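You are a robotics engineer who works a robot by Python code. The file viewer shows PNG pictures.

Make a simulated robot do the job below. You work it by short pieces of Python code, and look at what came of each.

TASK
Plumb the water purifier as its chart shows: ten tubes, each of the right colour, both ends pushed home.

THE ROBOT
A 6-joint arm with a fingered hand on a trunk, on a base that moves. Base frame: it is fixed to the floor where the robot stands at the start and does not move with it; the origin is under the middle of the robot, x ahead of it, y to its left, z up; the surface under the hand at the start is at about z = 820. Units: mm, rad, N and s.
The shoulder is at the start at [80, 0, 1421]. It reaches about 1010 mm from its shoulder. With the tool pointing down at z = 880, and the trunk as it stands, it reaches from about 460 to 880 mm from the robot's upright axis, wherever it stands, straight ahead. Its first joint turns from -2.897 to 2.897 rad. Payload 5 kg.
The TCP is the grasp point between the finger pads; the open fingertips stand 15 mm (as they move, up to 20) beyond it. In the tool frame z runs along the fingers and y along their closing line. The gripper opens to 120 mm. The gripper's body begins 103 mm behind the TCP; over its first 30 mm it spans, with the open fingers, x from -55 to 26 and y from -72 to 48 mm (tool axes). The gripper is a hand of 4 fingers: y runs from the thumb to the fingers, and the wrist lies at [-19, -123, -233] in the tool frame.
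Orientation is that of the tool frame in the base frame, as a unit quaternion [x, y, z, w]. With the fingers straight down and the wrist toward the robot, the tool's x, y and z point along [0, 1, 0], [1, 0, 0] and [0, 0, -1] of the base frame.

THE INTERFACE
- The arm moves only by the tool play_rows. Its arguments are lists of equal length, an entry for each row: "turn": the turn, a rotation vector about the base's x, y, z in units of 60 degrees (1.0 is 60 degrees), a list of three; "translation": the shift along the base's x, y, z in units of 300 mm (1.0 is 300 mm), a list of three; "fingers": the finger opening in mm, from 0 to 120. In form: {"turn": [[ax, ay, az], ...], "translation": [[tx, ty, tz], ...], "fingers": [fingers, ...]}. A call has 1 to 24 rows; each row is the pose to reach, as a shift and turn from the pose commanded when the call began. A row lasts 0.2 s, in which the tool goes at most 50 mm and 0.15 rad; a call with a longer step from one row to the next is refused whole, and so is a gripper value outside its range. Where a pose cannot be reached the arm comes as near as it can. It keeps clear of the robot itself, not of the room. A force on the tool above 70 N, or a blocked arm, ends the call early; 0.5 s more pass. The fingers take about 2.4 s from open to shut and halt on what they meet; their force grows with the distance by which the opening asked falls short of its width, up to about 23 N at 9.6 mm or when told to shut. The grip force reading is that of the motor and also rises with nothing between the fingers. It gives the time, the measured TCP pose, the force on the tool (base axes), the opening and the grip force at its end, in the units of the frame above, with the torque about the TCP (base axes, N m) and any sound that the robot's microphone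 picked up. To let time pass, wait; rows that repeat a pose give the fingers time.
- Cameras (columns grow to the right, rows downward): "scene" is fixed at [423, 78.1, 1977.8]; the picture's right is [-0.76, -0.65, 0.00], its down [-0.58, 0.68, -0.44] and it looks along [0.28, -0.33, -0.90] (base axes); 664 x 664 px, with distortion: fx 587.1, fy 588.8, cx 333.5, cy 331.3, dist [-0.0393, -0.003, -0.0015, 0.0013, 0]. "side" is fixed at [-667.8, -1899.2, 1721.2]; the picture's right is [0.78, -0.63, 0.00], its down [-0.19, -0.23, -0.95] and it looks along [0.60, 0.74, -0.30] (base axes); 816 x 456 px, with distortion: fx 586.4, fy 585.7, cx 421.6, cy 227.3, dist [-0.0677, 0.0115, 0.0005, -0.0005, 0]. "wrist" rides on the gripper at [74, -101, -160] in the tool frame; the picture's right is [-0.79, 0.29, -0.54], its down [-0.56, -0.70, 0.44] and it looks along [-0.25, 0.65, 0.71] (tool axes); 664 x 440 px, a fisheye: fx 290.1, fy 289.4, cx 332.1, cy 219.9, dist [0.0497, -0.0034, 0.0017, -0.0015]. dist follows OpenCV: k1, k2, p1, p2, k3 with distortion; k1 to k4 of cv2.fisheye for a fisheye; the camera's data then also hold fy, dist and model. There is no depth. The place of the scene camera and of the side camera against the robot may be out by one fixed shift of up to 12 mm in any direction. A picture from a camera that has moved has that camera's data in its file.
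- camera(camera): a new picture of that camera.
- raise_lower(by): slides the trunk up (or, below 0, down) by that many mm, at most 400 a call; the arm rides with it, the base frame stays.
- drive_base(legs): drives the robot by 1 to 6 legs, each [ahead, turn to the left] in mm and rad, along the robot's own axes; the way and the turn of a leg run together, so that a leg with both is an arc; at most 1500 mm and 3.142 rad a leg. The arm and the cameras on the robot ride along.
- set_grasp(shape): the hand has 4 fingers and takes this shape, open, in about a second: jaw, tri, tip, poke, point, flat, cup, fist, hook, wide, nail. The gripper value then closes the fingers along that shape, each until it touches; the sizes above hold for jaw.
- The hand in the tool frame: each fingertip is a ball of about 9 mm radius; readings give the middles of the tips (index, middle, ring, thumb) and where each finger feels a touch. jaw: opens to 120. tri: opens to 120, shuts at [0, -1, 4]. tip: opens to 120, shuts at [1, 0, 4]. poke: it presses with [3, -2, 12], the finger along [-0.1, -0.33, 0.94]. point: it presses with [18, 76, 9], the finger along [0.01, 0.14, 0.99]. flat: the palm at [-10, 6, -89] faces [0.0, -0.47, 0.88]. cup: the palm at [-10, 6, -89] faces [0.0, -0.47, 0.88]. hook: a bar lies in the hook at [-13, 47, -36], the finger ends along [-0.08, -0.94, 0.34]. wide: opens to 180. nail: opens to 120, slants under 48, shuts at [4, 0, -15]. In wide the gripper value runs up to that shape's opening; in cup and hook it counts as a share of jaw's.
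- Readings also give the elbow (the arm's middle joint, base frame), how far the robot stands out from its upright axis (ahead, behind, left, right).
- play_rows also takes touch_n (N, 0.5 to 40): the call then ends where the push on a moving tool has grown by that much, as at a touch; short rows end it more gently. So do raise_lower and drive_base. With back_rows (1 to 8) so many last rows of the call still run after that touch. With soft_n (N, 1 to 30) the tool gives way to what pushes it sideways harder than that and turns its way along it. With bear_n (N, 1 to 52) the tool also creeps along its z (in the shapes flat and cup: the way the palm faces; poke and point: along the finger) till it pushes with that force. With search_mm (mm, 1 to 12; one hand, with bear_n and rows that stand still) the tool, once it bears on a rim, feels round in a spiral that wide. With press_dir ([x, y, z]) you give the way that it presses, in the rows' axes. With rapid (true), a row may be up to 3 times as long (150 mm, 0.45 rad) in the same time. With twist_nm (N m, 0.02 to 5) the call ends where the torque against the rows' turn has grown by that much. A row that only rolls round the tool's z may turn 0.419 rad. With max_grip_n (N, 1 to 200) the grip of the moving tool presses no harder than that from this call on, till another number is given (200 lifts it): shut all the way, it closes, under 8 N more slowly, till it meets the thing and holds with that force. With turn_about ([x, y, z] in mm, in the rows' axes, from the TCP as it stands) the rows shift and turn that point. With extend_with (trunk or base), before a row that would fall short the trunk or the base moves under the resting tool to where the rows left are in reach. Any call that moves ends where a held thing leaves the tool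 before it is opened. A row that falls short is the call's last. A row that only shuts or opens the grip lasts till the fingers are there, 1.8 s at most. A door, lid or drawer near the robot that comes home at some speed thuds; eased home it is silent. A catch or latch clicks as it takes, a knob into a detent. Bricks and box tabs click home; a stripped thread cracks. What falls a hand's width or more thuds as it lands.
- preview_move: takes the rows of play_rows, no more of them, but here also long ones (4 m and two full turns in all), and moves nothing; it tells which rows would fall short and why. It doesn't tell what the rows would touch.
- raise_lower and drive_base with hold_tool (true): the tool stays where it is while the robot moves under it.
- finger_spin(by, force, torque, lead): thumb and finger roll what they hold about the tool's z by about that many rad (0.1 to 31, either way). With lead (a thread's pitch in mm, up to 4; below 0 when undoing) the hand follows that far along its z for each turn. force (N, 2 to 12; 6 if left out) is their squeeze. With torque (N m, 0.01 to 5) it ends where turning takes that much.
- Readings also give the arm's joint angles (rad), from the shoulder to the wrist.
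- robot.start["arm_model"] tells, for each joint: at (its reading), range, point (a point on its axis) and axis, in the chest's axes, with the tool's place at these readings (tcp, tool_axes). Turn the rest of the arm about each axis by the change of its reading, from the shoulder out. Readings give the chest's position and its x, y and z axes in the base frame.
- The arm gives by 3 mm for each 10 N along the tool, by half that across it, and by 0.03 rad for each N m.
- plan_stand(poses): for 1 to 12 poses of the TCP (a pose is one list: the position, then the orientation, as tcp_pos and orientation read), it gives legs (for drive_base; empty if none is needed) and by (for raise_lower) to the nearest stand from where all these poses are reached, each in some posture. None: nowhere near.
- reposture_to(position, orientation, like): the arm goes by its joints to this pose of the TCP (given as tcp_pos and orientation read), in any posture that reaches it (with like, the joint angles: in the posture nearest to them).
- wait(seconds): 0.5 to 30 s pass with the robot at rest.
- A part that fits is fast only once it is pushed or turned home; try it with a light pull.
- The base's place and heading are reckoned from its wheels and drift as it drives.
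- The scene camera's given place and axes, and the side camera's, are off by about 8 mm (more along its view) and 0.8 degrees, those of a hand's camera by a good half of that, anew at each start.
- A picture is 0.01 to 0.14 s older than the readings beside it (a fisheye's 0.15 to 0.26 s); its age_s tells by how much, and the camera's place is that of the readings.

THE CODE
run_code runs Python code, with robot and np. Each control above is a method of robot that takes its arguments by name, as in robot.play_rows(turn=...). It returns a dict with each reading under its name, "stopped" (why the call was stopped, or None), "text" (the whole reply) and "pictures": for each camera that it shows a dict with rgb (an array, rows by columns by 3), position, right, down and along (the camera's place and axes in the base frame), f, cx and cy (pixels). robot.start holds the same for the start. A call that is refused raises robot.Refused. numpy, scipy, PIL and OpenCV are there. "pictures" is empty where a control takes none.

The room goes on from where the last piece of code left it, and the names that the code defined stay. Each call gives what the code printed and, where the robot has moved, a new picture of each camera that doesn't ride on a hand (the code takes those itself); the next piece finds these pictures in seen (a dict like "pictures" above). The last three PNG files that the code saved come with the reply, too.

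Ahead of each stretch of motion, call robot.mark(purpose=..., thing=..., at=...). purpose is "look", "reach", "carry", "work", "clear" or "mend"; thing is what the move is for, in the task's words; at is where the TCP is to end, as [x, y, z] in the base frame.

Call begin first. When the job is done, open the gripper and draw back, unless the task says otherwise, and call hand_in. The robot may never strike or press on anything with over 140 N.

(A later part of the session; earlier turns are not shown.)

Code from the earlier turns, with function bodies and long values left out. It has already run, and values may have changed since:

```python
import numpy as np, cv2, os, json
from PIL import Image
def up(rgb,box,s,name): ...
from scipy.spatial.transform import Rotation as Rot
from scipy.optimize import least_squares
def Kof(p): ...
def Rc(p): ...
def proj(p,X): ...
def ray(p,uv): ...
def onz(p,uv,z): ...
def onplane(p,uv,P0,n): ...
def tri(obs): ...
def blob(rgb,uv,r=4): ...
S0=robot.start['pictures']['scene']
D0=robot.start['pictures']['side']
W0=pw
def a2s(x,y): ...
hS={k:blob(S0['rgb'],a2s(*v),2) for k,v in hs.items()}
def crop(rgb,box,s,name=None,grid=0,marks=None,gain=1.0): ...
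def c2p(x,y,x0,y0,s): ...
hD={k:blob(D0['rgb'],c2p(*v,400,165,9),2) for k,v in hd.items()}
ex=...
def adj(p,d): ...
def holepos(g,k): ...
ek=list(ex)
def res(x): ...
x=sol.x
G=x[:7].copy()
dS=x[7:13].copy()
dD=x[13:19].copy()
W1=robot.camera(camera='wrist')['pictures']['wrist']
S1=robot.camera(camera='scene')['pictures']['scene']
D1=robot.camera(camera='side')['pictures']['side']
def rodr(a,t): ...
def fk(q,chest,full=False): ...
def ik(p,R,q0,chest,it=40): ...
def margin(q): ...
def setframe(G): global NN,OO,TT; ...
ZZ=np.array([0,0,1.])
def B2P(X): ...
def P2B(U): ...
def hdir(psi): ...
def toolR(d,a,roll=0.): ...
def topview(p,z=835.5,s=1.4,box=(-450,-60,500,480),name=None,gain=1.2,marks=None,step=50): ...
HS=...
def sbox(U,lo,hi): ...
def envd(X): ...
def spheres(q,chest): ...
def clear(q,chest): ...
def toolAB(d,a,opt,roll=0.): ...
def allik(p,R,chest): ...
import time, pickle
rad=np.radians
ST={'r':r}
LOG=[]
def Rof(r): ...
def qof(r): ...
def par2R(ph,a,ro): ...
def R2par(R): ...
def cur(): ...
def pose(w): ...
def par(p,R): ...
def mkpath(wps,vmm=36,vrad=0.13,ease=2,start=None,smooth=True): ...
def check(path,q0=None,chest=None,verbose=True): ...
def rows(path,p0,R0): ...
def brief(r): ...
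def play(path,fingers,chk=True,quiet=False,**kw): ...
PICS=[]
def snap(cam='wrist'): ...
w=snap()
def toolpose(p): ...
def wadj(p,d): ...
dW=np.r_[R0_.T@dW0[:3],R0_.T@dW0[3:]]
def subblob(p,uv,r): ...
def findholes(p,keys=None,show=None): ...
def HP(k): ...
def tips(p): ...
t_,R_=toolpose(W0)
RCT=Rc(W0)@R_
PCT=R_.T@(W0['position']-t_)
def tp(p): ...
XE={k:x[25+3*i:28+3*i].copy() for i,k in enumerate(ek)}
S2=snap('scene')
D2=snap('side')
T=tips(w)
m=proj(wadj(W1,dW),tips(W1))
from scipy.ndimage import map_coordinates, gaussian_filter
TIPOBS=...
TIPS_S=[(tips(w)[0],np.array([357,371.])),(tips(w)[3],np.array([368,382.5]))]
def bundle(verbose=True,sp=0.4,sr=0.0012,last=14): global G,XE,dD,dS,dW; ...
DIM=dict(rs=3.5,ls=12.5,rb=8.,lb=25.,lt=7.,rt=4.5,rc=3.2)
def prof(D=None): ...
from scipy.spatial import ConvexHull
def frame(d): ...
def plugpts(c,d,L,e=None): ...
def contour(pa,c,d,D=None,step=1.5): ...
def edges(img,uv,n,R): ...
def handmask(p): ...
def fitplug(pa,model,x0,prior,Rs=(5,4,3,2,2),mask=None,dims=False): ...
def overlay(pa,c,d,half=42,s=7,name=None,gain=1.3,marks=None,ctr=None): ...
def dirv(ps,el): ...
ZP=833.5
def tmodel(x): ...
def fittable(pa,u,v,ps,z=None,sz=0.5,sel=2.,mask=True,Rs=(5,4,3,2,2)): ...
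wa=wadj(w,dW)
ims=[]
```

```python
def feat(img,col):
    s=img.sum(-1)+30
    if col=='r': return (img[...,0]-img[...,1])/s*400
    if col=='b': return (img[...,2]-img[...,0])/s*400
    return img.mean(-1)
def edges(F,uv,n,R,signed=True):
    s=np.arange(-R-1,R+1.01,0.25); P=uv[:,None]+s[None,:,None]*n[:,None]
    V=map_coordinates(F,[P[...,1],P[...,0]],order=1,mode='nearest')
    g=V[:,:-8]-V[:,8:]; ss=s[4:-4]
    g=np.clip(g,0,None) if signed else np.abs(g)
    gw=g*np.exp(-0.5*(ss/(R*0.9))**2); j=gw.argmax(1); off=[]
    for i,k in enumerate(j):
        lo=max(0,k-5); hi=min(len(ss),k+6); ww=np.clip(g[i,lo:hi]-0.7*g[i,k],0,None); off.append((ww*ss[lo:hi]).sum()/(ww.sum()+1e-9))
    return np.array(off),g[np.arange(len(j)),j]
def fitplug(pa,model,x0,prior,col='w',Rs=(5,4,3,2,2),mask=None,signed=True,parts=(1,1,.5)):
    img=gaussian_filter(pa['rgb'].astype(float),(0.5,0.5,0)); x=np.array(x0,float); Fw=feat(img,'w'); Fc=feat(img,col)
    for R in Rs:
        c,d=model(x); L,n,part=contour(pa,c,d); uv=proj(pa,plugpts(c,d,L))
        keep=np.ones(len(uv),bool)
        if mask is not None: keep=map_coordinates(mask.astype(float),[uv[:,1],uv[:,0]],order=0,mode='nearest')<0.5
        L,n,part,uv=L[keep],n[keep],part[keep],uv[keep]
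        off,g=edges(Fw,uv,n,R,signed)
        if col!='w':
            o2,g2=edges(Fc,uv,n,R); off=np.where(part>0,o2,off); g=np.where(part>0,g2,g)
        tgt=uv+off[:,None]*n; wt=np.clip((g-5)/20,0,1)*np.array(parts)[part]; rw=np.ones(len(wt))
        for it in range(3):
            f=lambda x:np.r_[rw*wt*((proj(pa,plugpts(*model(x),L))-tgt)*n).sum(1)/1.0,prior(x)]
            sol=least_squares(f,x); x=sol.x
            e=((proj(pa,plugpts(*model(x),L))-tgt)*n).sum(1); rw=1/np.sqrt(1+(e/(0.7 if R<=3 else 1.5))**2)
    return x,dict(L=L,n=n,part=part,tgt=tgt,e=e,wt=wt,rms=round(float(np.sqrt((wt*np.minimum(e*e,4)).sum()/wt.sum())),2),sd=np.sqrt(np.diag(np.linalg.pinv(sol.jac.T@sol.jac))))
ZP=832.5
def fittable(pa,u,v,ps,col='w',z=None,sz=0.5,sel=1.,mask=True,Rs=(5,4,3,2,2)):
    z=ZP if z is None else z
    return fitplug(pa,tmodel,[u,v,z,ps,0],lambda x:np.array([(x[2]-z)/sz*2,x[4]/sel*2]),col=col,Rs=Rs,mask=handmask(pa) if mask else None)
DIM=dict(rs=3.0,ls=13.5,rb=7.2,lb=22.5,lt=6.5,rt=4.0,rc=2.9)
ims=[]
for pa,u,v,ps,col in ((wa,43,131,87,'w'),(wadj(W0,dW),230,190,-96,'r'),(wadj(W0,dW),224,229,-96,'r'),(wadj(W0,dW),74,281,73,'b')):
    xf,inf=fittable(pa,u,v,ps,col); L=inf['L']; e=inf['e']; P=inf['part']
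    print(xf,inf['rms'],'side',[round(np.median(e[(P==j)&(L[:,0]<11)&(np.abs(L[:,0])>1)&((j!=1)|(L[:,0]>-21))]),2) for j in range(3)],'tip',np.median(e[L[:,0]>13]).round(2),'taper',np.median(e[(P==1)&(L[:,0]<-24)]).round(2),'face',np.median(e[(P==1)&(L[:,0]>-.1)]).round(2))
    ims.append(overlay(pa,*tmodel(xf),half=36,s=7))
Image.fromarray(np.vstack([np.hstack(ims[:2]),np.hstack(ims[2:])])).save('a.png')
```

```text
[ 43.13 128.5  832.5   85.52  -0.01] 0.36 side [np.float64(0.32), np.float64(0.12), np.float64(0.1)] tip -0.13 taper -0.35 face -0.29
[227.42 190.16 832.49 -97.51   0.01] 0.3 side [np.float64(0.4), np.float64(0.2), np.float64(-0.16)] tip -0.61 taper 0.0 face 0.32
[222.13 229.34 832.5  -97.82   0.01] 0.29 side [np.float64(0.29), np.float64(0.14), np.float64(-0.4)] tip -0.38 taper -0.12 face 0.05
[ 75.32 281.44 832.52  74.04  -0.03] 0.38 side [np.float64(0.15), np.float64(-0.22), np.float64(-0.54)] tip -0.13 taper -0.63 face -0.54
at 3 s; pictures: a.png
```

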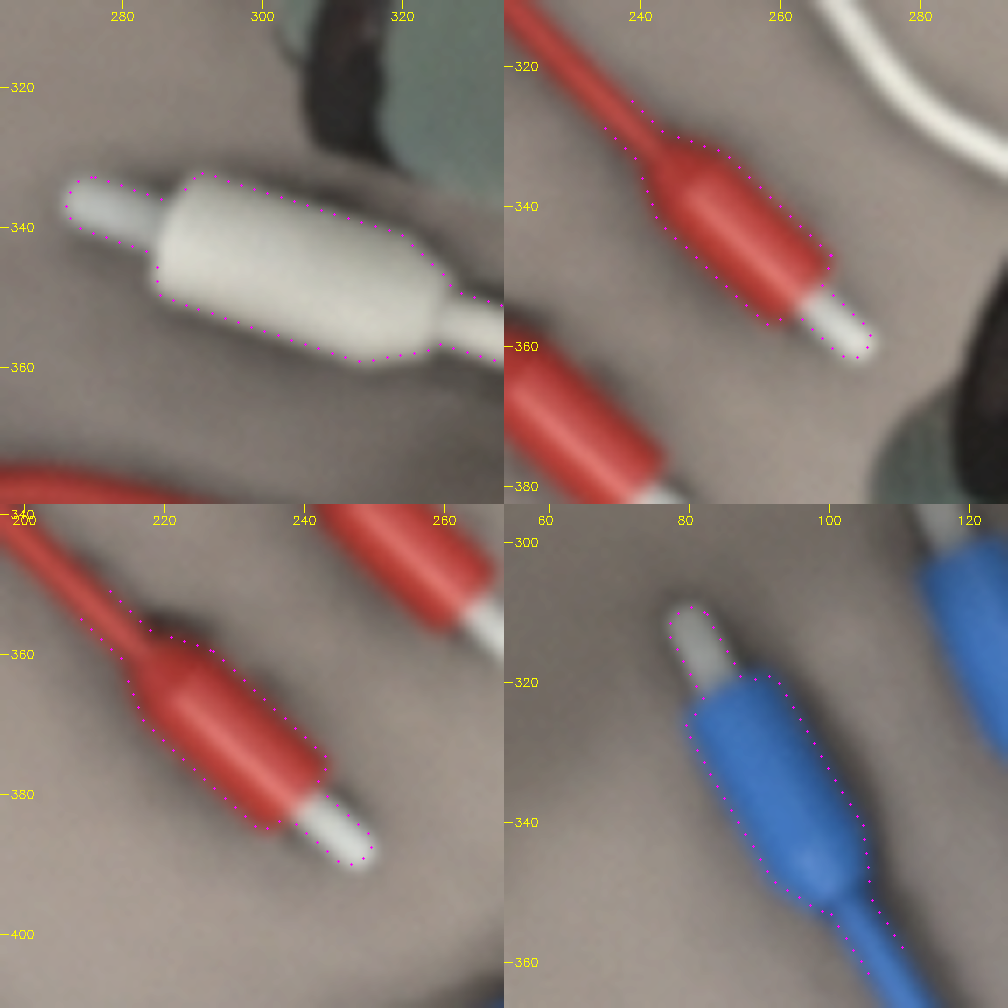

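```python
DIM.update(rs=2.85,ls=13.8,rb=7.1)
for pa in (wadj(W0,dW),wa):
    for (u,v) in ((45,90),(43,129)):
        xf,inf=fittable(pa,u,v,86); print(xf,inf['rms'],len(inf['e']))
PIN=np.array([0.9,-0.7,3.5])
def graspw(x,a=38,opt='A',back=14,zc=834.5,side=0):
    d=hdir(rad(x[3])); c=P2B([x[0],x[1],zc])-back*d
    ph,aa=(x[3],a) if opt=='A' else (x[3]+180,-a)
    R=par2R(ph,aa,0); return np.r_[B2P(c-R@PIN+side*R[:,1]),ph,aa,0]
def sync(p):
    t,R=tp(p); ST['r']=dict(ST['r']); ST['r']['tcp_pos']=t.tolist(); ST['r']['orientation']=Rot.from_matrix(R).as_quat().tolist()
sync(w); print(cur())
```

```text
[ 45.73  89.2  832.49  84.9   -0.01] 0.45 60
[ 42.52 129.08 832.49  85.59  -0.01] 0.33 66
[ 47.22  89.12 832.5   84.41  -0.  ] 0.48 19
[ 43.22 128.54 832.51  85.58  -0.04] 0.33 101
[ 68.99  95.82 877.2   86.98  38.28  -0.02]
at 3 s; pictures: none, as the robot has not moved
```

```python
g=graspw([46.4,89.0,832.5,84.7]); print(g)
def line(w0,w1,step):
    w0=np.array(w0,float); w1=np.array(w1,float); n=max(1,int(np.ceil(np.linalg.norm((w1-w0)[:3])/step))); return np.array([w0+(w1-w0)*(i+1)/n for i in range(n)])
up6=lambda w,dz:np.array(w,float)+[0,0,dz,0,0,0]
r=play(mkpath([up6(g,22),up6(g,6)],vmm=12,ease=1),24)
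r=play(line(up6(g,6),up6(g,-5),1.0),24,touch_n=1.5)
print(r['text'])
time.sleep(0.3); w=snap(); print(par(*tp(w)))
crop(w['rgb'],(220,200,420,380),5,'a.png',gain=1.3,grid=20)
```

```text
[ 63.26  89.86 836.7   84.7   38.     0.  ]
rows 4 ik True margin (np.float64(0.66), 2, 3) clear (np.float64(23.0), (14, 'table'), 3) dq 0.05 q_end [ 0.79  0.66  0.7   0.92 -1.17 -0.6 ]
t4.5 at [ 64.17  90.99 843.3   84.66  37.75  -0.04] F(u,v,z) [-0.46 -0.33 -0.6 ] gap 23.5 grip 0.0 stop None {"joints allow a turn about the tool's z of": [1.745, -0.175]}
rows 11 ik True margin (np.float64(0.59), 2, 10) clear (np.float64(12.0), (14, 'table'), 10) dq 0.02 q_end [ 0.79  0.68  0.62  0.94 -1.14 -0.65]
t6.9 at [ 63.79  88.62 835.3   84.68  37.89   0.31] F(u,v,z) [-0.18 -0.48  1.1 ] gap 23.5 grip 0.1 stop stopped in row 9: the force on the tool changed by as much as was asked; the commanded pose now lies on the row's line, as far along as the tool got {'touch': [None, None, None, [-6.4, -23.8, 13.8]], "joints allow a turn about the tool's z of": [1.745, 0.0], 'stopped in row 9': "the force on the tool changed by as much as was asked; the commanded pose now lies on the row's line, as far along as the tool got"}
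time: 6.9
tcp_pos: [666.2, -306.7, 835.3]
orientation: [0.748, 0.579, 0.255, -0.201]
wrist_force: [0.5, 0.1, 1.1]
ft_torque: [-0.01, 0.07, 0.01]
finger_gap: 23.5
grasp_force: 0.1
shape: tip
fingertips: [[2.1, 20.7, 5.4], [-11.4, -4.1, -55.2], [-33.2, -8.4, -65.2], [-0.2, -22.0, 3.1]]
touch: [-, -, -, [-6.4, -23.8, 13.8]]
joint angles: [0.787, 0.689, 0.0, 0.627, 0.925, -1.143, -0.637]
elbow: [282.8, -204.4, 1130.5]
joints allow a turn about the tool's z of: [1.745, 0.0]
trunk travel left (down, up): [-700.0, 140.0]
robot x, y, heading: [5.1, -2.0, 0.003]
stands out: [716.0, 296.0, 338.0, 489.0]
chest position: [-0.6, -0.4, 1420.5]
chest axes: [[1.0, 0.0, 0.0001], [0.0, 1.0, 0.0001], [-0.0001, -0.0001, 1.0]]
stopped in row 9: the force on the tool changed by as much as was asked; the commanded pose now lies on the row's line, as far along as the tool got
[ 62.96  88.19 834.5   84.8   38.09   0.29]
at 7 s; pictures: scene, side, a.png
```

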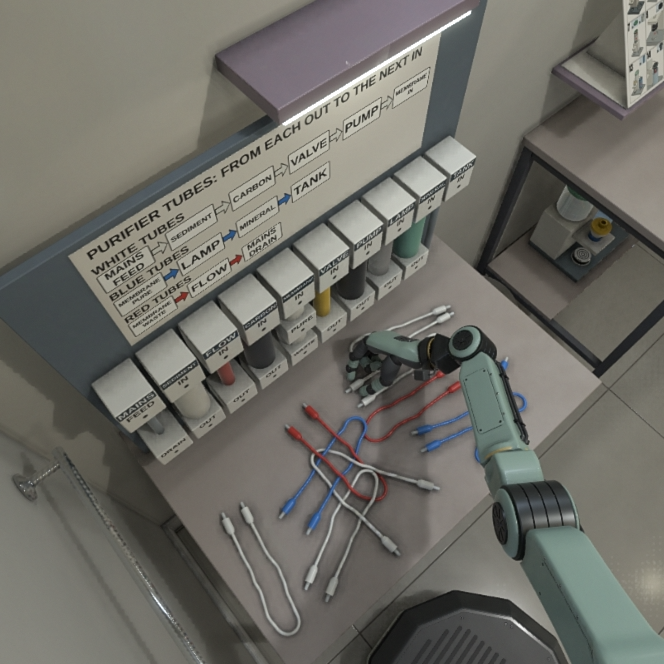

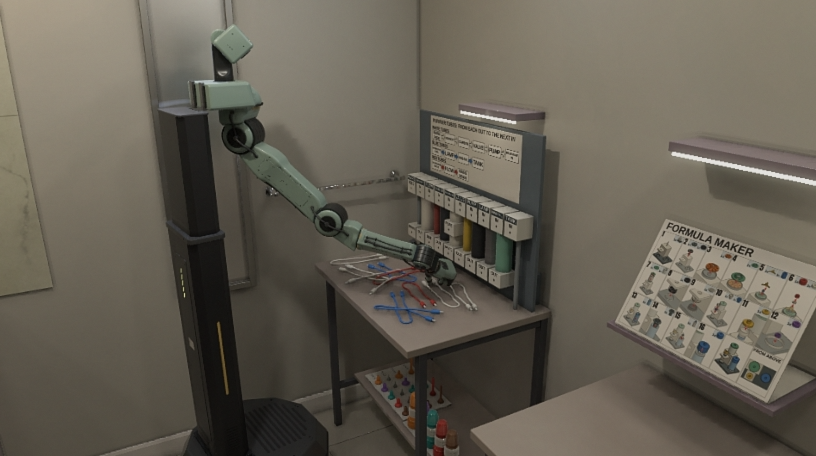

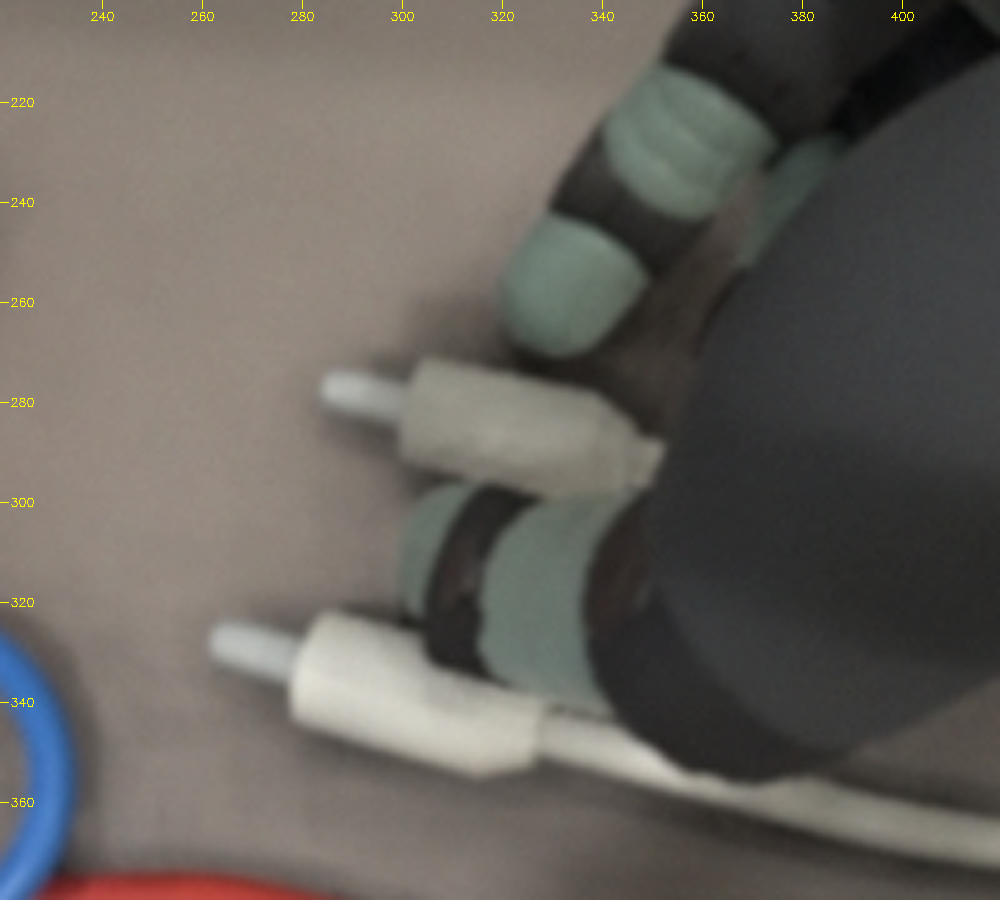

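```python
print(findholes(w))
bundle()
for z in (826,829,832):
    out=[]
    for i in (0,1,2):
        pa=wadj(PICS[i],dW); xf,inf=fittable(pa,43,129+(z-832.5)*0.55,86,z=z,sz=0.05); out.append(np.r_[xf[[0,1,3]],inf['rms'],np.median(inf['e'][inf['part']==1])])
    print(z,*out)
print(proj(wadj(w,dW),tips(w)))
# table height from table corners / shadows: triangulate table corner in scene+side
Sa=adj(S2,dS); Da=adj(D2,dD)
crop(S2['rgb'],(560,340,640,420),8,'a.png',grid=10,gain=1.3); crop(D2['rgb'],(370,320,450,380),10,'b.png',grid=10,gain=1.6)
```

```text
{'MAINS_B': array([0.1, 0.1]), 'SED_B': array([0.2, 0.3]), 'FLOW_B': array([0.3, 0.5]), 'CARB_B': array([0.4, 0.9]), 'MEM_B': array([0.2, 1.3]), 'VALVE_B': array([-0.3,  1.6]), 'PUMP_B': array([-1. ,  1.8]), 'LAMP_B': array([-1.5,  1.8]), 'MIN_B': array([-1.7,  1.7])}
cost 34.82427450474192 264 G [ 769.48 -262.39   -0.16   76.8   911.55 1011.23 1111.31] -0.1622 sd [1.38 0.71 0.   0.25 1.33 1.17 1.09] MEM_B in panel frame [  3.72  -6.35 911.55]
dS [-11.21  -4.76  -6.79  -0.56  -0.5   -0.48] dD [-6.5  -0.05  6.99 -0.52  0.19  0.12]
dW [-4.13  7.73  4.08  0.36 -0.02  0.12] sd [0.9  1.14 1.   0.11 0.05 0.15]
pic errs rms [0.26 0.06 0.5  0.08 0.03 0.04]
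826 [ 40.46 126.3   85.64   0.27   0.19] [ 41.17 126.66  85.57   0.49  -0.34] [ 40.48 126.68  84.49   0.49  -0.16]
829 [ 41.47 127.68  85.69   0.28   0.23] [ 42.14 127.54  85.57   0.4   -0.21] [ 41.52 127.61  84.7    0.41  -0.13]
832 [ 42.43 129.    85.62   0.32   0.31] [ 42.98 128.41  85.6    0.34  -0.06] [ 42.56 128.57  85.1    0.39  -0.07]
[[330.42 258.6 ]
 [397.75 269.29]
 [437.36 289.2 ]
 [315.71 311.41]]
at 7 s; pictures: a.png, b.png
```

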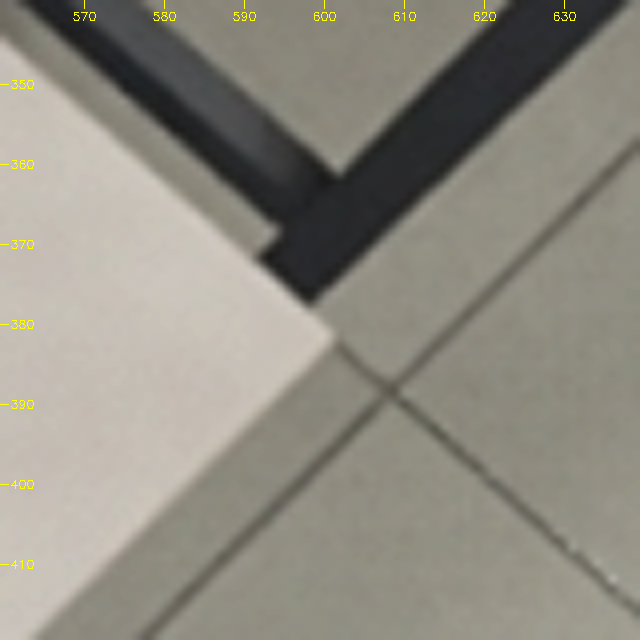

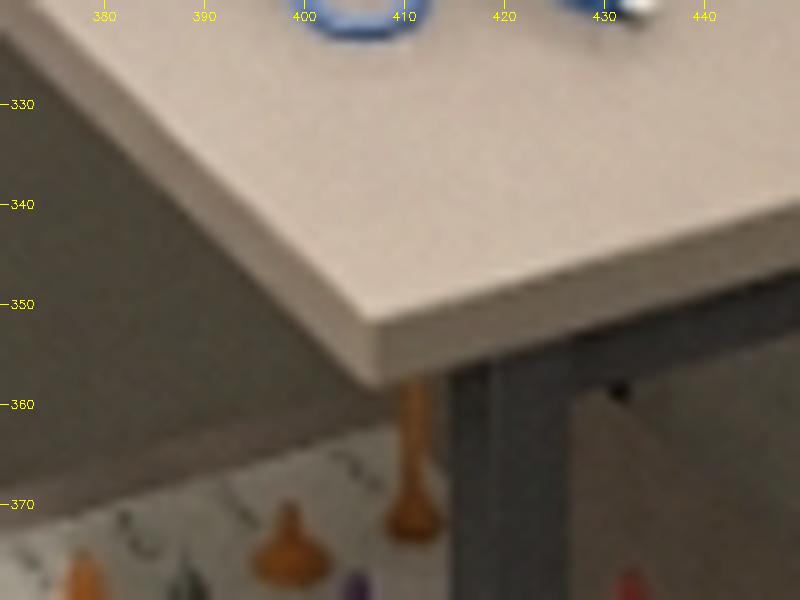

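```python
print(tri([(Sa,np.array([601.5,382.2])),(Da,np.array([407,351.7]))]))
print({k:XE[k][2].round(1) for k in ek})
ex['corner']={'S':np.array([601.5,382.2]),'D':np.array([407,351.7])}; XE['corner']=tri([(Sa,ex['corner']['S']),(Da,ex['corner']['D'])])[0]; ek=list(ex)
ZPRI={'corner':(820.5,1.),'R1a':(827.8,1.5),'R1b':(827.8,1.5),'B1a':(827.8,1.5),'B1b':(827.8,1.5),'W2a':(827.8,1.5),'W2b':(827.8,1.5),'W5a':(827.8,1.5),'W5b':(827.8,1.5),'W4a':(827.8,1.5),'W4b':(827.8,1.5)}
def bundle(verbose=True,sp=0.5,sr=0.0015,last=14):
    global G,dS,dD,dW,XE
    ps=[i for i,p in enumerate(PICS) if len(p.get('holes',{}))>0]
    if len(ps)>last+2: ps=ps[:2]+[ps[2:][int(j)] for j in np.linspace(0,len(ps)-3,last).round()]
    n0=25; n1=n0+3*len(ek)
    def res(x):
        g=x[:7]; cs={'S':adj(S0,x[7:13]),'D':adj(D0,x[13:19])}; r=[]
        for j,i in enumerate(ps):
            e=x[n1+6*j:n1+6*j+6]; cs[i]=adj(wadj(PICS[i],x[19:25]),e); r.append(e/[sp,sp,sp,sr,sr,sr])
            h=PICS[i]['holes']; r.append(((proj(cs[i],[holepos(g,k) for k in h])-np.array(list(h.values())))/.2).ravel())
        for p,i,uv in TIPOBS: r.append((proj(wadj(p,x[19:25]),tips(p)[i])[0]-uv)/2.5)
        for X,uv in TIPS_S: r.append((proj(cs['S'],X)[0]-uv)/1.2)
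        for c,h in (('S',hS),('D',hD)):
            r.append(((proj(cs[c],[holepos(g,k) for k in h])-np.array(list(h.values())))/.2).ravel())
        for i,k in enumerate(ek):
            X=x[n0+3*i:n0+3+3*i]
            for c,uv in ex[k].items(): r.append((proj(cs[c],X)[0]-uv)/(0.5 if c in ('S','D') else 1.))
            if k in ZPRI: r.append([(X[2]-ZPRI[k][0])/ZPRI[k][1]])
        r+= [x[7:10]/9,x[10:13]/0.009,x[13:16]/9,x[16:19]/0.009,x[19:22]/4,x[22:25]/0.005]
        return np.concatenate(r)
    x0=np.r_[G,dS,dD,dW,np.concatenate([XE[k] for k in ek]),np.zeros(6*len(ps))]
    sol=least_squares(res,x0,x_scale='jac',loss='soft_l1',f_scale=2.,max_nfev=12); x=sol.x
    G=x[:7].copy(); dS=x[7:13].copy(); dD=x[13:19].copy(); dW=x[19:25].copy(); XE={k:x[n0+3*i:n0+3+3*i].copy() for i,k in enumerate(ek)}
    if verbose:
        sd=np.sqrt(np.diag(np.linalg.inv(sol.jac.T@sol.jac))); u=[1,1,1,57.3,57.3,57.3]
        print('cost',sol.cost,len(sol.fun),'G',G,round(G[2],4),'sd',sd[:7],'MEM_B in panel frame',B2P(HP('MEM_B')))
        print('dS',dS*u,'dD',dD*u); print('dW',dW*u,'sd',sd[19:25]*u)
        print('pic errs rms',np.sqrt(((x[n1:].reshape(-1,6)*u)**2).mean(0)))
TIPOBS.append((w,0,np.array([331.5,259.])))
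bundle(); print({k:float(XE[k][2].round(1)) for k in ek})
ZP=828.; ZT=820.5
pa=wadj(w,dW); xf,inf=fittable(pa,45,87,85); print(xf,inf['rms'],np.median(inf['e'][inf['part']==1]))
print(B2P(tips(w))); overlay(pa,*tmodel(xf),name='a.png',marks=list(proj(pa,tips(w))))
```

```text
(array([ 273.78, -644.49,  817.99]), [array([-0.2, -0.5]), array([-0.4,  0.1])])
{'R1a': np.float64(831.0), 'R1b': np.float64(830.6), 'B1a': np.float64(832.0), 'B1b': np.float64(831.3), 'W2a': np.float64(833.0), 'W2b': np.float64(833.3), 'R2a': np.float64(834.9), 'R2b': np.float64(831.1), 'W5a': np.float64(829.7), 'W5b': np.float64(829.2), 'W3a': np.float64(831.5), 'W3b': np.float64(831.9), 'W4a': np.float64(829.3), 'W4b': np.float64(830.0), 'B3a': np.float64(829.8), 'B3b': np.float64(839.1), 'B2b': np.float64(829.8)}
cost 40.87644752771638 281 G [ 770.77 -262.15   -0.16   77.01  909.7  1009.64 1109.99] -0.1614 sd [1.08 0.75 0.   0.22 0.71 0.74 0.83] MEM_B in panel frame [  3.28  -7.6  909.7 ]
dS [-11.17  -3.94  -5.76  -0.56  -0.5   -0.43] dD [-8.48 -4.37  9.25 -0.55  0.24  0.13]
dW [-4.8   8.48  5.27  0.39 -0.02  0.08] sd [0.74 1.01 0.78 0.12 0.06 0.16]
pic errs rms [0.29 0.13 0.5  0.08 0.03 0.03]
{'R1a': 828.4, 'R1b': 828.2, 'B1a': 828.8, 'B1b': 828.5, 'W2a': 829.3, 'W2b': 829.4, 'R2a': 832.8, 'R2b': 829.0, 'W5a': 827.7, 'W5b': 827.4, 'W3a': 829.5, 'W3b': 830.0, 'W4a': 827.7, 'W4b': 827.9, 'B3a': 827.8, 'B3b': 837.1, 'B2b': 827.9, 'corner': 819.0}
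[ 44.54  87.14 828.    83.69  -0.03] 0.39 -0.12981710300813096
[[ 59.87  67.14 831.44]
 [105.46  95.99 870.93]
 [128.29 102.42 865.38]
 [ 59.22 109.95 832.05]]
at 7 s; pictures: a.png
```

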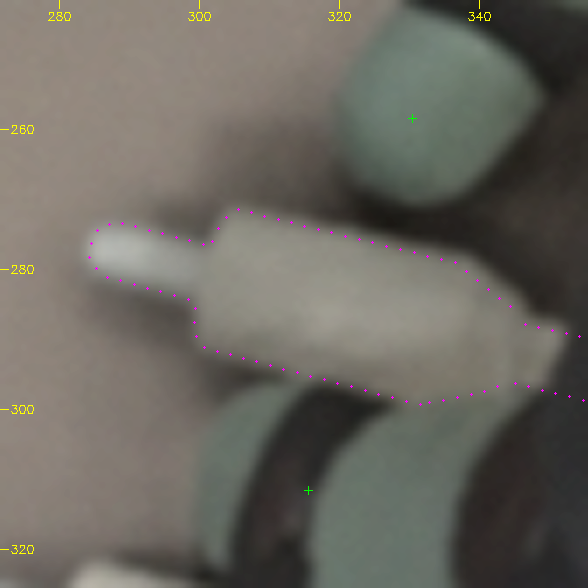

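```python
def hold(f,n=1,**kw):
    r=robot.play_rows(turn=[[0,0,0]]*n,translation=[[0,0,0]]*n,fingers=[f]*n,**kw); ST['r']=r; ST['f']=f
    LOG.append({k:v for k,v in r.items() if k!='pictures'}); brief(r); return r
r=hold(0,1); print(r['text'])
time.sleep(0.3); w=snap(); pa=wadj(w,dW)
print(B2P(tips(w)))
xf,inf=fittable(pa,45,87,85,sel=3); print(xf,inf['rms'])
overlay(pa,*tmodel(xf),name='a.png',marks=list(proj(pa,tips(w))))
```

```text
t8.4 at [ 64.05  87.06 839.6   84.67  38.02   0.07] F(u,v,z) [0.62 0.71 8.  ] gap 5.7 grip 19.0 stop None {'mean force': [-0.28, 0.21, 3.68], 'touch': [[0.2, 0.7, 8.2], None, None, [0.8, -6.2, 7.2]], "joints allow a turn about the tool's z of": [1.745, 0.0]}
time: 8.4
tcp_pos: [667.7, -307.2, 839.6]
orientation: [0.747, 0.579, 0.257, -0.2]
wrist_force: [-0.8, -0.5, 8.0]
mean force: [-0.28, 0.21, 3.68]
ft_torque: [0.02, 0.03, 0.0]
finger_gap: 5.7
grasp_force: 19.0
shape: tip
fingertips: [[3.9, 4.4, 2.8], [-11.4, -3.6, -63.0], [-32.5, -8.4, -71.9], [2.6, -8.1, 1.3]]
touch: [[0.2, 0.7, 8.2], -, -, [0.8, -6.2, 7.2]]
joint angles: [0.787, 0.686, 0.0, 0.644, 0.925, -1.148, -0.627]
elbow: [284.9, -202.5, 1131.2]
joints allow a turn about the tool's z of: [1.745, 0.0]
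trunk travel left (down, up): [-700.0, 140.0]
robot x, y, heading: [5.1, -2.0, 0.003]
stands out: [706.0, 296.0, 338.0, 489.0]
chest position: [-1.9, 0.7, 1419.5]
chest axes: [[1.0, 0.0, 0.0007], [0.0, 1.0, -0.0002], [-0.0007, 0.0002, 1.0]]
[[ 58.07  83.08 838.9 ]
 [109.82  95.77 881.18]
 [131.39 102.56 875.15]
 [ 58.88  95.7  839.28]]
[ 45.13  90.76 827.99  90.14  -0.53] 0.28
at 8 s; pictures: scene, side, a.png
```

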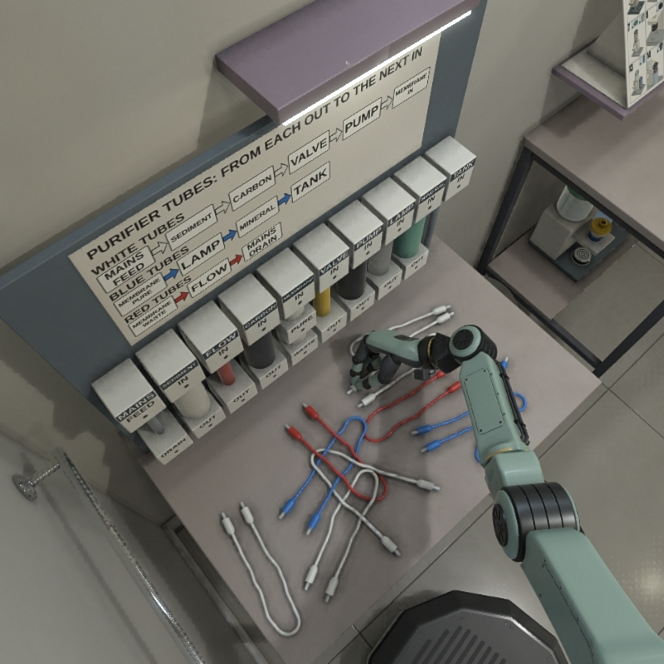

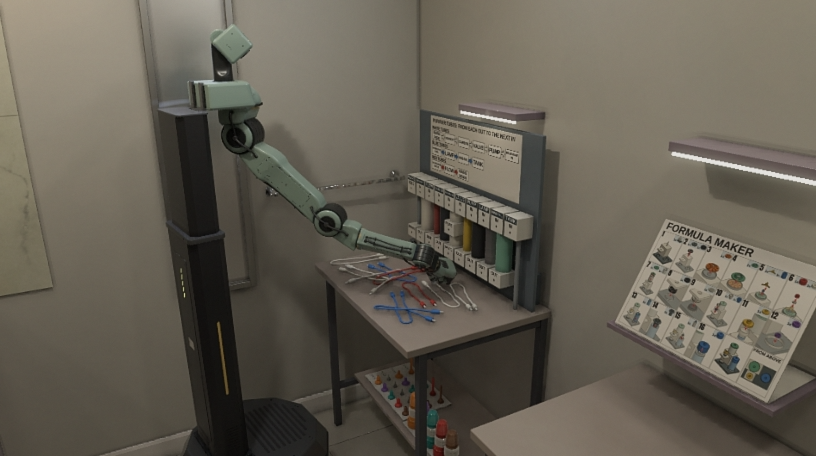

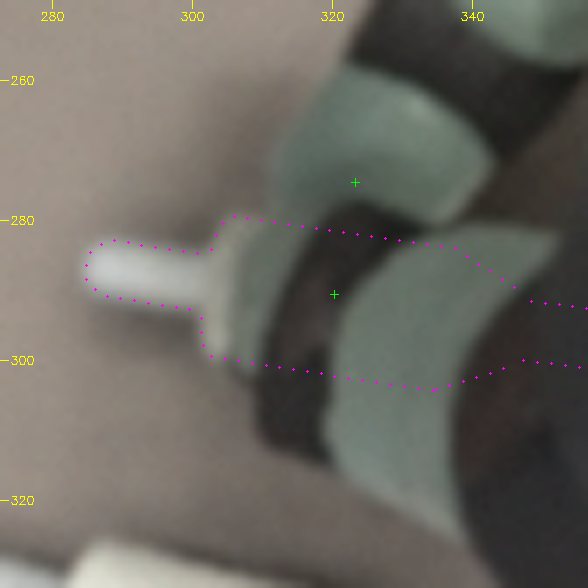

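```python
g=graspw([45.1,90.8,828,89],zc=831)
robot.mark(purpose="mend",thing="white tube's plug, new pinch",at=P2B(g[:3]).tolist())
sync(w)
c0=cur()
r=play([up6(c0,3),up6(c0,12),up6(c0,22),up6(c0,28)],[16,24,30,30])
r=robot.set_grasp(shape='nail'); ST['r']=r; print(r['fingertips'],r['finger_gap'])
r=hold(26,1); print(r['text'])
time.sleep(0.3); w=snap(); pa=wadj(w,dW); print(B2P(tips(w)))
S3=snap('scene'); D3=snap('side')
crop(w['rgb'],(240,170,460,370),5,'a.png',gain=1.5,grid=20,marks=list(proj(pa,tips(w))))
m=proj(adj(S3,dS),tips(w)); m2=proj(adj(D3,dD),tips(w))
Image.fromarray(np.hstack([crop(S3['rgb'],(335,325,415,405),9,gain=1.5,marks=list(m)),crop(D3['rgb'],(405,240,465,300),12,gain=1.9,marks=list(m2))])).save('b.png')
```

```text
rows 4 ik True margin (np.float64(0.62), 2, 0) clear (np.float64(29.4), (21, 'table'), 0) dq 0.06 q_end [ 0.78  0.65  0.8   0.89 -1.22 -0.53]
t9.6 at [ 63.28  89.21 862.8   84.68  37.89   0.31] F(u,v,z) [ 0.18 -0.13 -0.3 ] gap 28.2 grip 0.3 stop None {"joints allow a turn about the tool's z of": [1.745, -0.175]}
[[-0.6, 66.5, 2.2], [-11.8, -4.4, -56.2], [-33.2, -8.1, -65.1], [-0.6, -69.0, 2.4]] 106.3
t12.8 at [ 63.38  89.19 863.    84.68  37.89   0.31] F(u,v,z) [-0.35  0.97 -0.2 ] gap 26.9 grip 0.1 stop None {'mean force': [-0.16, 0.1, 0.14], "joints allow a turn about the tool's z of": [1.745, -0.175]}
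time: 12.8
tcp_pos: [665.7, -306.2, 863.0]
orientation: [0.748, 0.579, 0.255, -0.201]
wrist_force: [-0.9, 0.5, -0.2]
mean force: [-0.16, 0.1, 0.14]
ft_torque: [-0.01, -0.01, 0.0]
finger_gap: 26.9
grasp_force: 0.1
shape: nail
fingertips: [[4.1, 21.8, -14.7], [-11.8, -3.5, -55.9], [-33.7, -9.1, -66.2], [3.5, -24.0, -15.5]]
joint angles: [0.787, 0.641, 0.0, 0.801, 0.885, -1.222, -0.529]
elbow: [274.1, -192.8, 1119.9]
joints allow a turn about the tool's z of: [1.745, -0.175]
trunk travel left (down, up): [-700.0, 140.0]
robot x, y, heading: [5.1, -2.0, 0.003]
stands out: [734.0, 296.0, 338.0, 491.0]
chest position: [1.3, 0.0, 1420.4]
chest axes: [[1.0, 0.0, -0.0001], [0.0, 1.0, 0.0002], [0.0001, -0.0002, 1.0]]
[[ 70.24  69.39 877.05]
 [105.71  97.91 899.85]
 [128.7  105.65 894.51]
 [ 67.06 115.09 877.54]]
at 13 s; pictures: scene, side, a.png, b.png
```

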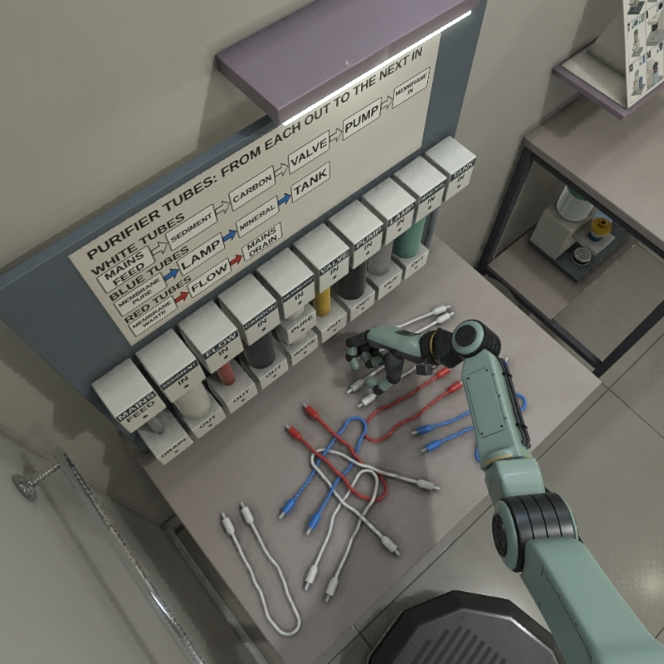

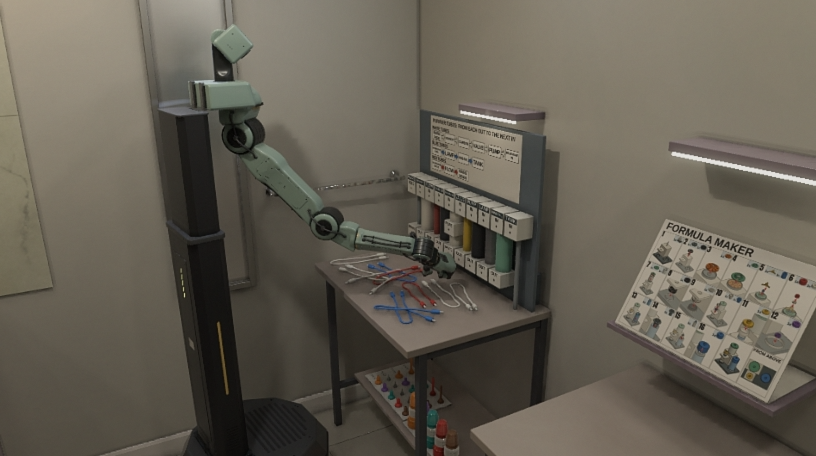

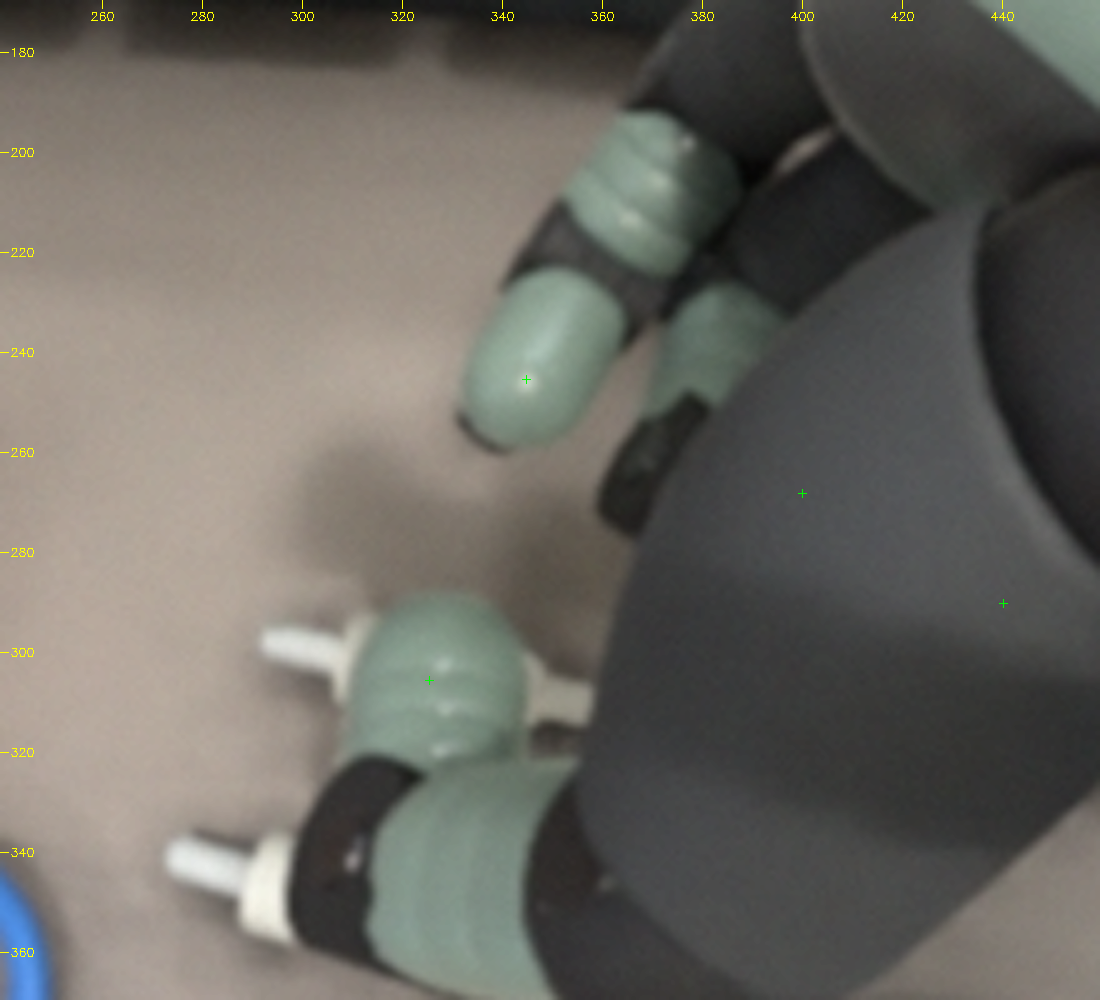

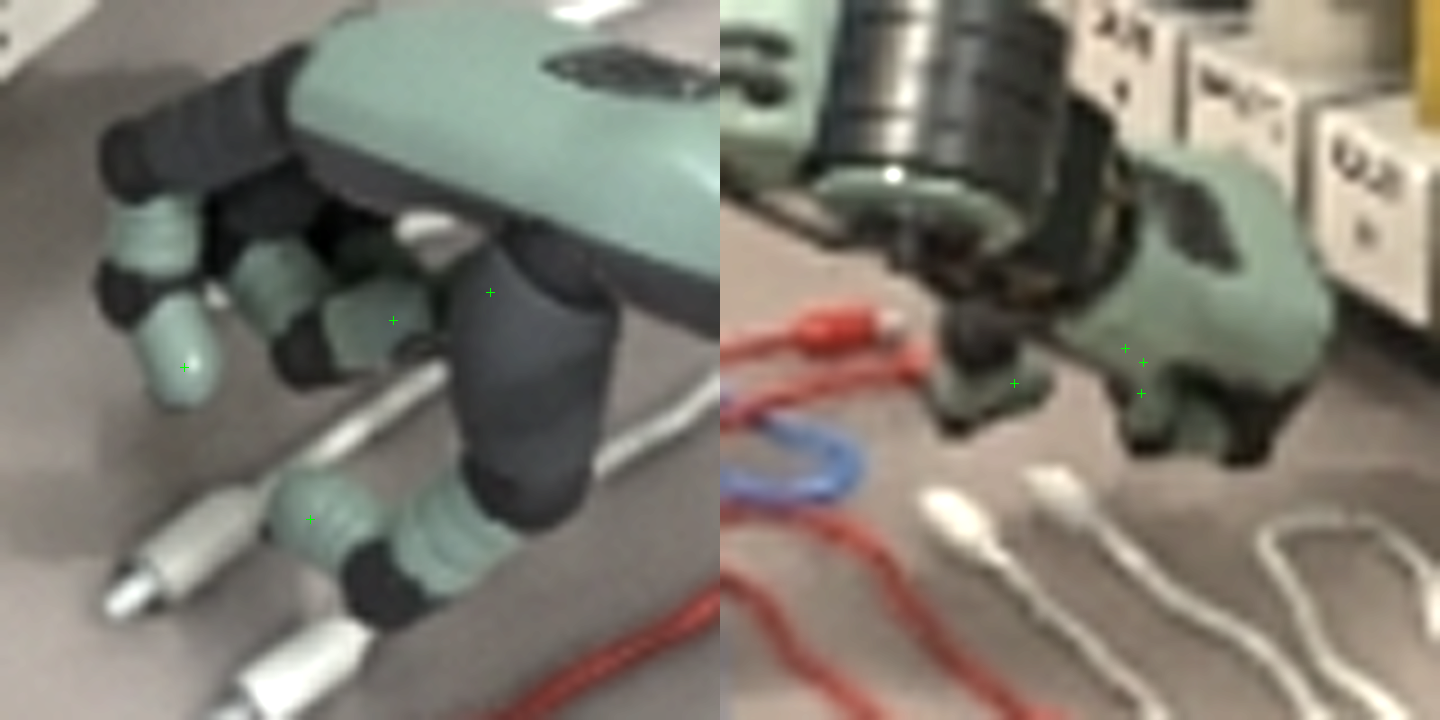

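```python
findholes(w)
xf,inf=fittable(pa,45,91,89); print(xf,inf['rms'],len(inf['e']))
xb,inf=fittable(pa,41,127,85); print(xb,inf['rms'],len(inf['e']))
PIN=np.array([3.8,-1.1,-15.1])
HS[14]=[1,-45,-32,12]; HS[16]=[4,40,-32,11]; HS[15]=[4,55,-55,13]
HS[17]=[-14,38,-42,11]; HS[18]=[-13,12,-38,10]; HS[20]=[-36,36,-44,11]; HS[21]=[-35,8,-45,10]
sync(w)
g=graspw(xf,a=27,back=15,zc=832); print(g)
robot.mark(purpose="reach",thing="white tube for PUMP OUT, first end",at=P2B(g[:3]).tolist())
r=play(mkpath([up6(g,26),up6(g,7)],vmm=12,ease=1),21,chk=False)
r=play(line(up6(g,7),up6(g,-4),1.0),21,touch_n=2,chk=False)
print(r['fingertips'])
time.sleep(0.3); w=snap(); pa=wadj(w,dW); print(B2P(tips(w)))
t_,R_=tp(w); print([None if c is None else B2P(t_+R_@np.array(c)) for c in r.get('touch',[])])
crop(w['rgb'],(240,190,440,390),4,'a.png',gain=1.5,grid=20,marks=list(proj(pa,tips(w))))
```

```text
[ 45.05  90.32 828.    87.12  -0.04] 0.57 38
[ 41.2  128.3  827.99  84.7   -0.02] 0.22 41
[ 56.62  89.8  816.82  87.12  27.     0.  ]
t14.3 at [ 57.77  87.05 825.8   87.1   27.09  -0.2 ] F(u,v,z) [ 0.29 -1.36  2.2 ] gap 20.8 grip 0.1 stop None {'touch': [None, None, None, [-3.2, -39.6, -12.5]], "joints allow a turn about the tool's z of": [1.745, -0.349]}
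t15.2 at [ 56.66  88.95 825.9   87.26  26.88   0.07] F(u,v,z) [ 0.68 -0.21  2.4 ] gap 20.9 grip 0.0 stop stopped in row 2: the force on the tool changed by as much as was asked; the commanded pose now lies on the row's line, as far along as the tool got {'touch': [None, None, None, [-2.8, -39.1, -11.9]], "joints allow a turn about the tool's z of": [1.745, -0.349], 'stopped in row 2': "the force on the tool changed by as much as was asked; the commanded pose now lies on the row's line, as far along as the tool got"}
[[3.7, 20.3, -14.5], [-12.1, -4.2, -55.3], [-33.1, -8.5, -65.2], [2.8, -21.8, -15.9]]
[[ 61.17  69.25 838.3 ]
 [ 92.61  95.34 867.37]
 [115.58 100.76 866.6 ]
 [ 60.57 111.37 839.07]]
[None, None, None, array([ 62.9 , 128.79, 832.93])]
at 15 s; pictures: scene, side, a.png
```

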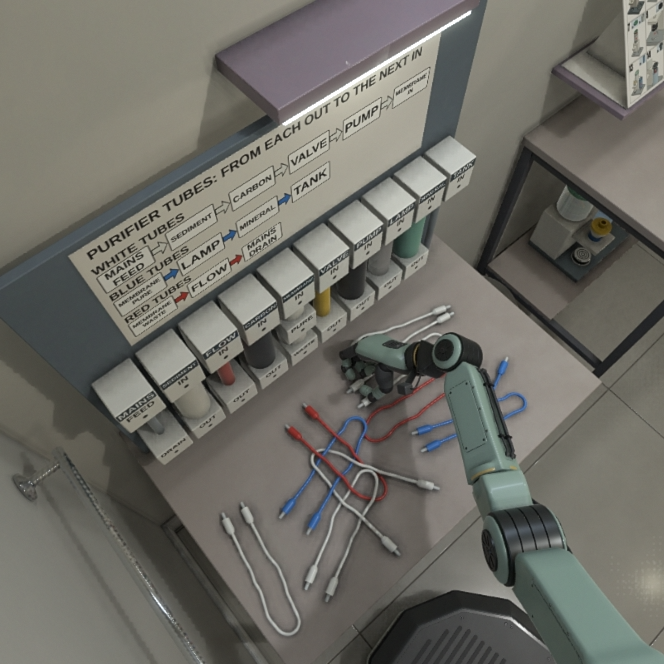

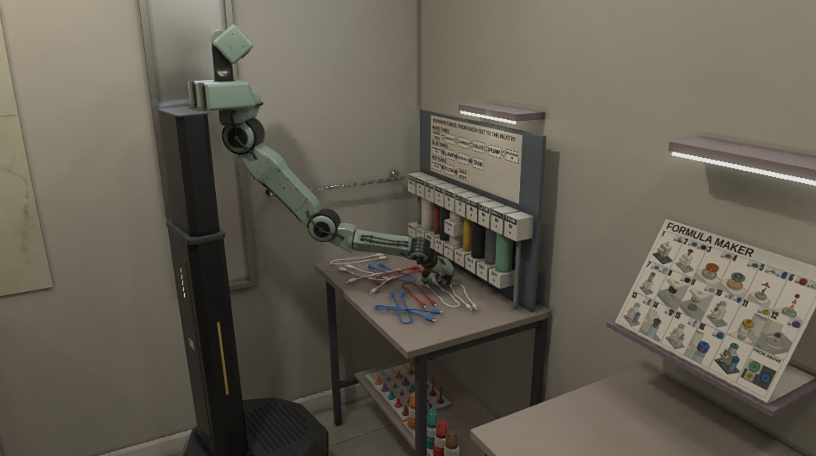

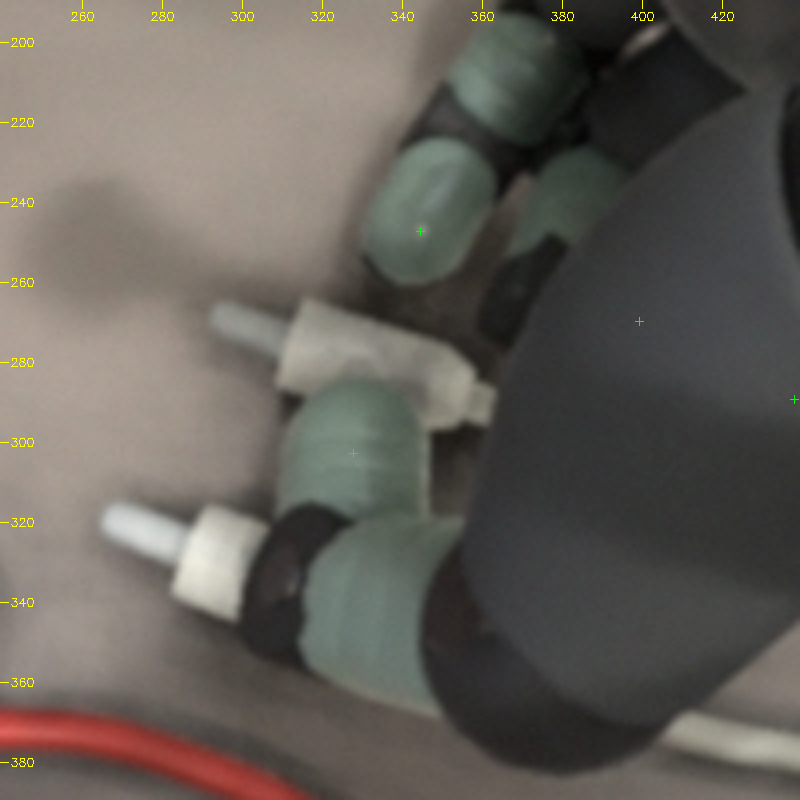

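```python
robot.mark(purpose="mend",thing="white tube's plug, rake it clear of its neighbour",at=P2B([62,60,835]).tolist())
sync(w); c0=cur(); CURVE=[(20.9,ST['r']['fingertips'])]
for gp,dz in ((30,12),(37,15),(44,16),(51,16)):
    r=play([c0+[1.5*(gp-21)/10,-(gp-21)/2,dz,0,0,0]]*(1 if gp>30 else 2),gp,chk=False); CURVE.append((r['finger_gap'],r['fingertips'])); print(r['fingertips'][0],r['fingertips'][3])
time.sleep(0.3); w=snap(); pa=wadj(w,dW); print(B2P(tips(w)))
xf,inf=fittable(pa,45,90,87); print(xf,inf['rms'],len(inf['e']))
crop(w['rgb'],(240,190,440,390),4,'a.png',gain=1.5,grid=20,marks=list(proj(pa,tips(w))))
```

```text
t15.9 at [ 55.71  85.56 835.6   87.22  26.9   -0.08] F(u,v,z) [-0.87  0.24 -0.5 ] gap 28.9 grip 0.1 stop None {"joints allow a turn about the tool's z of": [1.745, -0.349]}
[2.7, 24.2, -13.4] [1.6, -26.2, -16.1]
t16.5 at [ 61.39  81.21 840.6   87.16  27.14   0.04] F(u,v,z) [ 0.04 -0.41 -0.8 ] gap 36.2 grip 0.0 stop None {"joints allow a turn about the tool's z of": [1.745, -0.349]}
[2.8, 27.7, -13.9] [3.3, -27.9, -16.0]
t17.1 at [ 60.94  77.13 840.4   87.29  27.07  -0.08] F(u,v,z) [ 0.09  0.59 -0.2 ] gap 44.1 grip 0.1 stop None {"joints allow a turn about the tool's z of": [1.745, -0.349]}
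[2.4, 31.0, -14.5] [3.3, -31.8, -18.0]
t17.7 at [ 61.46  74.01 838.8   87.29  27.07  -0.08] F(u,v,z) [ 0.07 -0.21 -0.6 ] gap 50.6 grip 0.0 stop None {"joints allow a turn about the tool's z of": [1.745, -0.175]}
[1.7, 34.4, -11.0] [1.4, -36.1, -13.9]
[[ 65.95  41.61 849.49]
 [ 96.61  81.78 882.5 ]
 [119.57  87.19 881.68]
 [ 64.15 112.11 851.83]]
[ 46.19  88.54 827.99  87.53  -0.05] 0.32 46
at 18 s; pictures: scene, side, a.png
```

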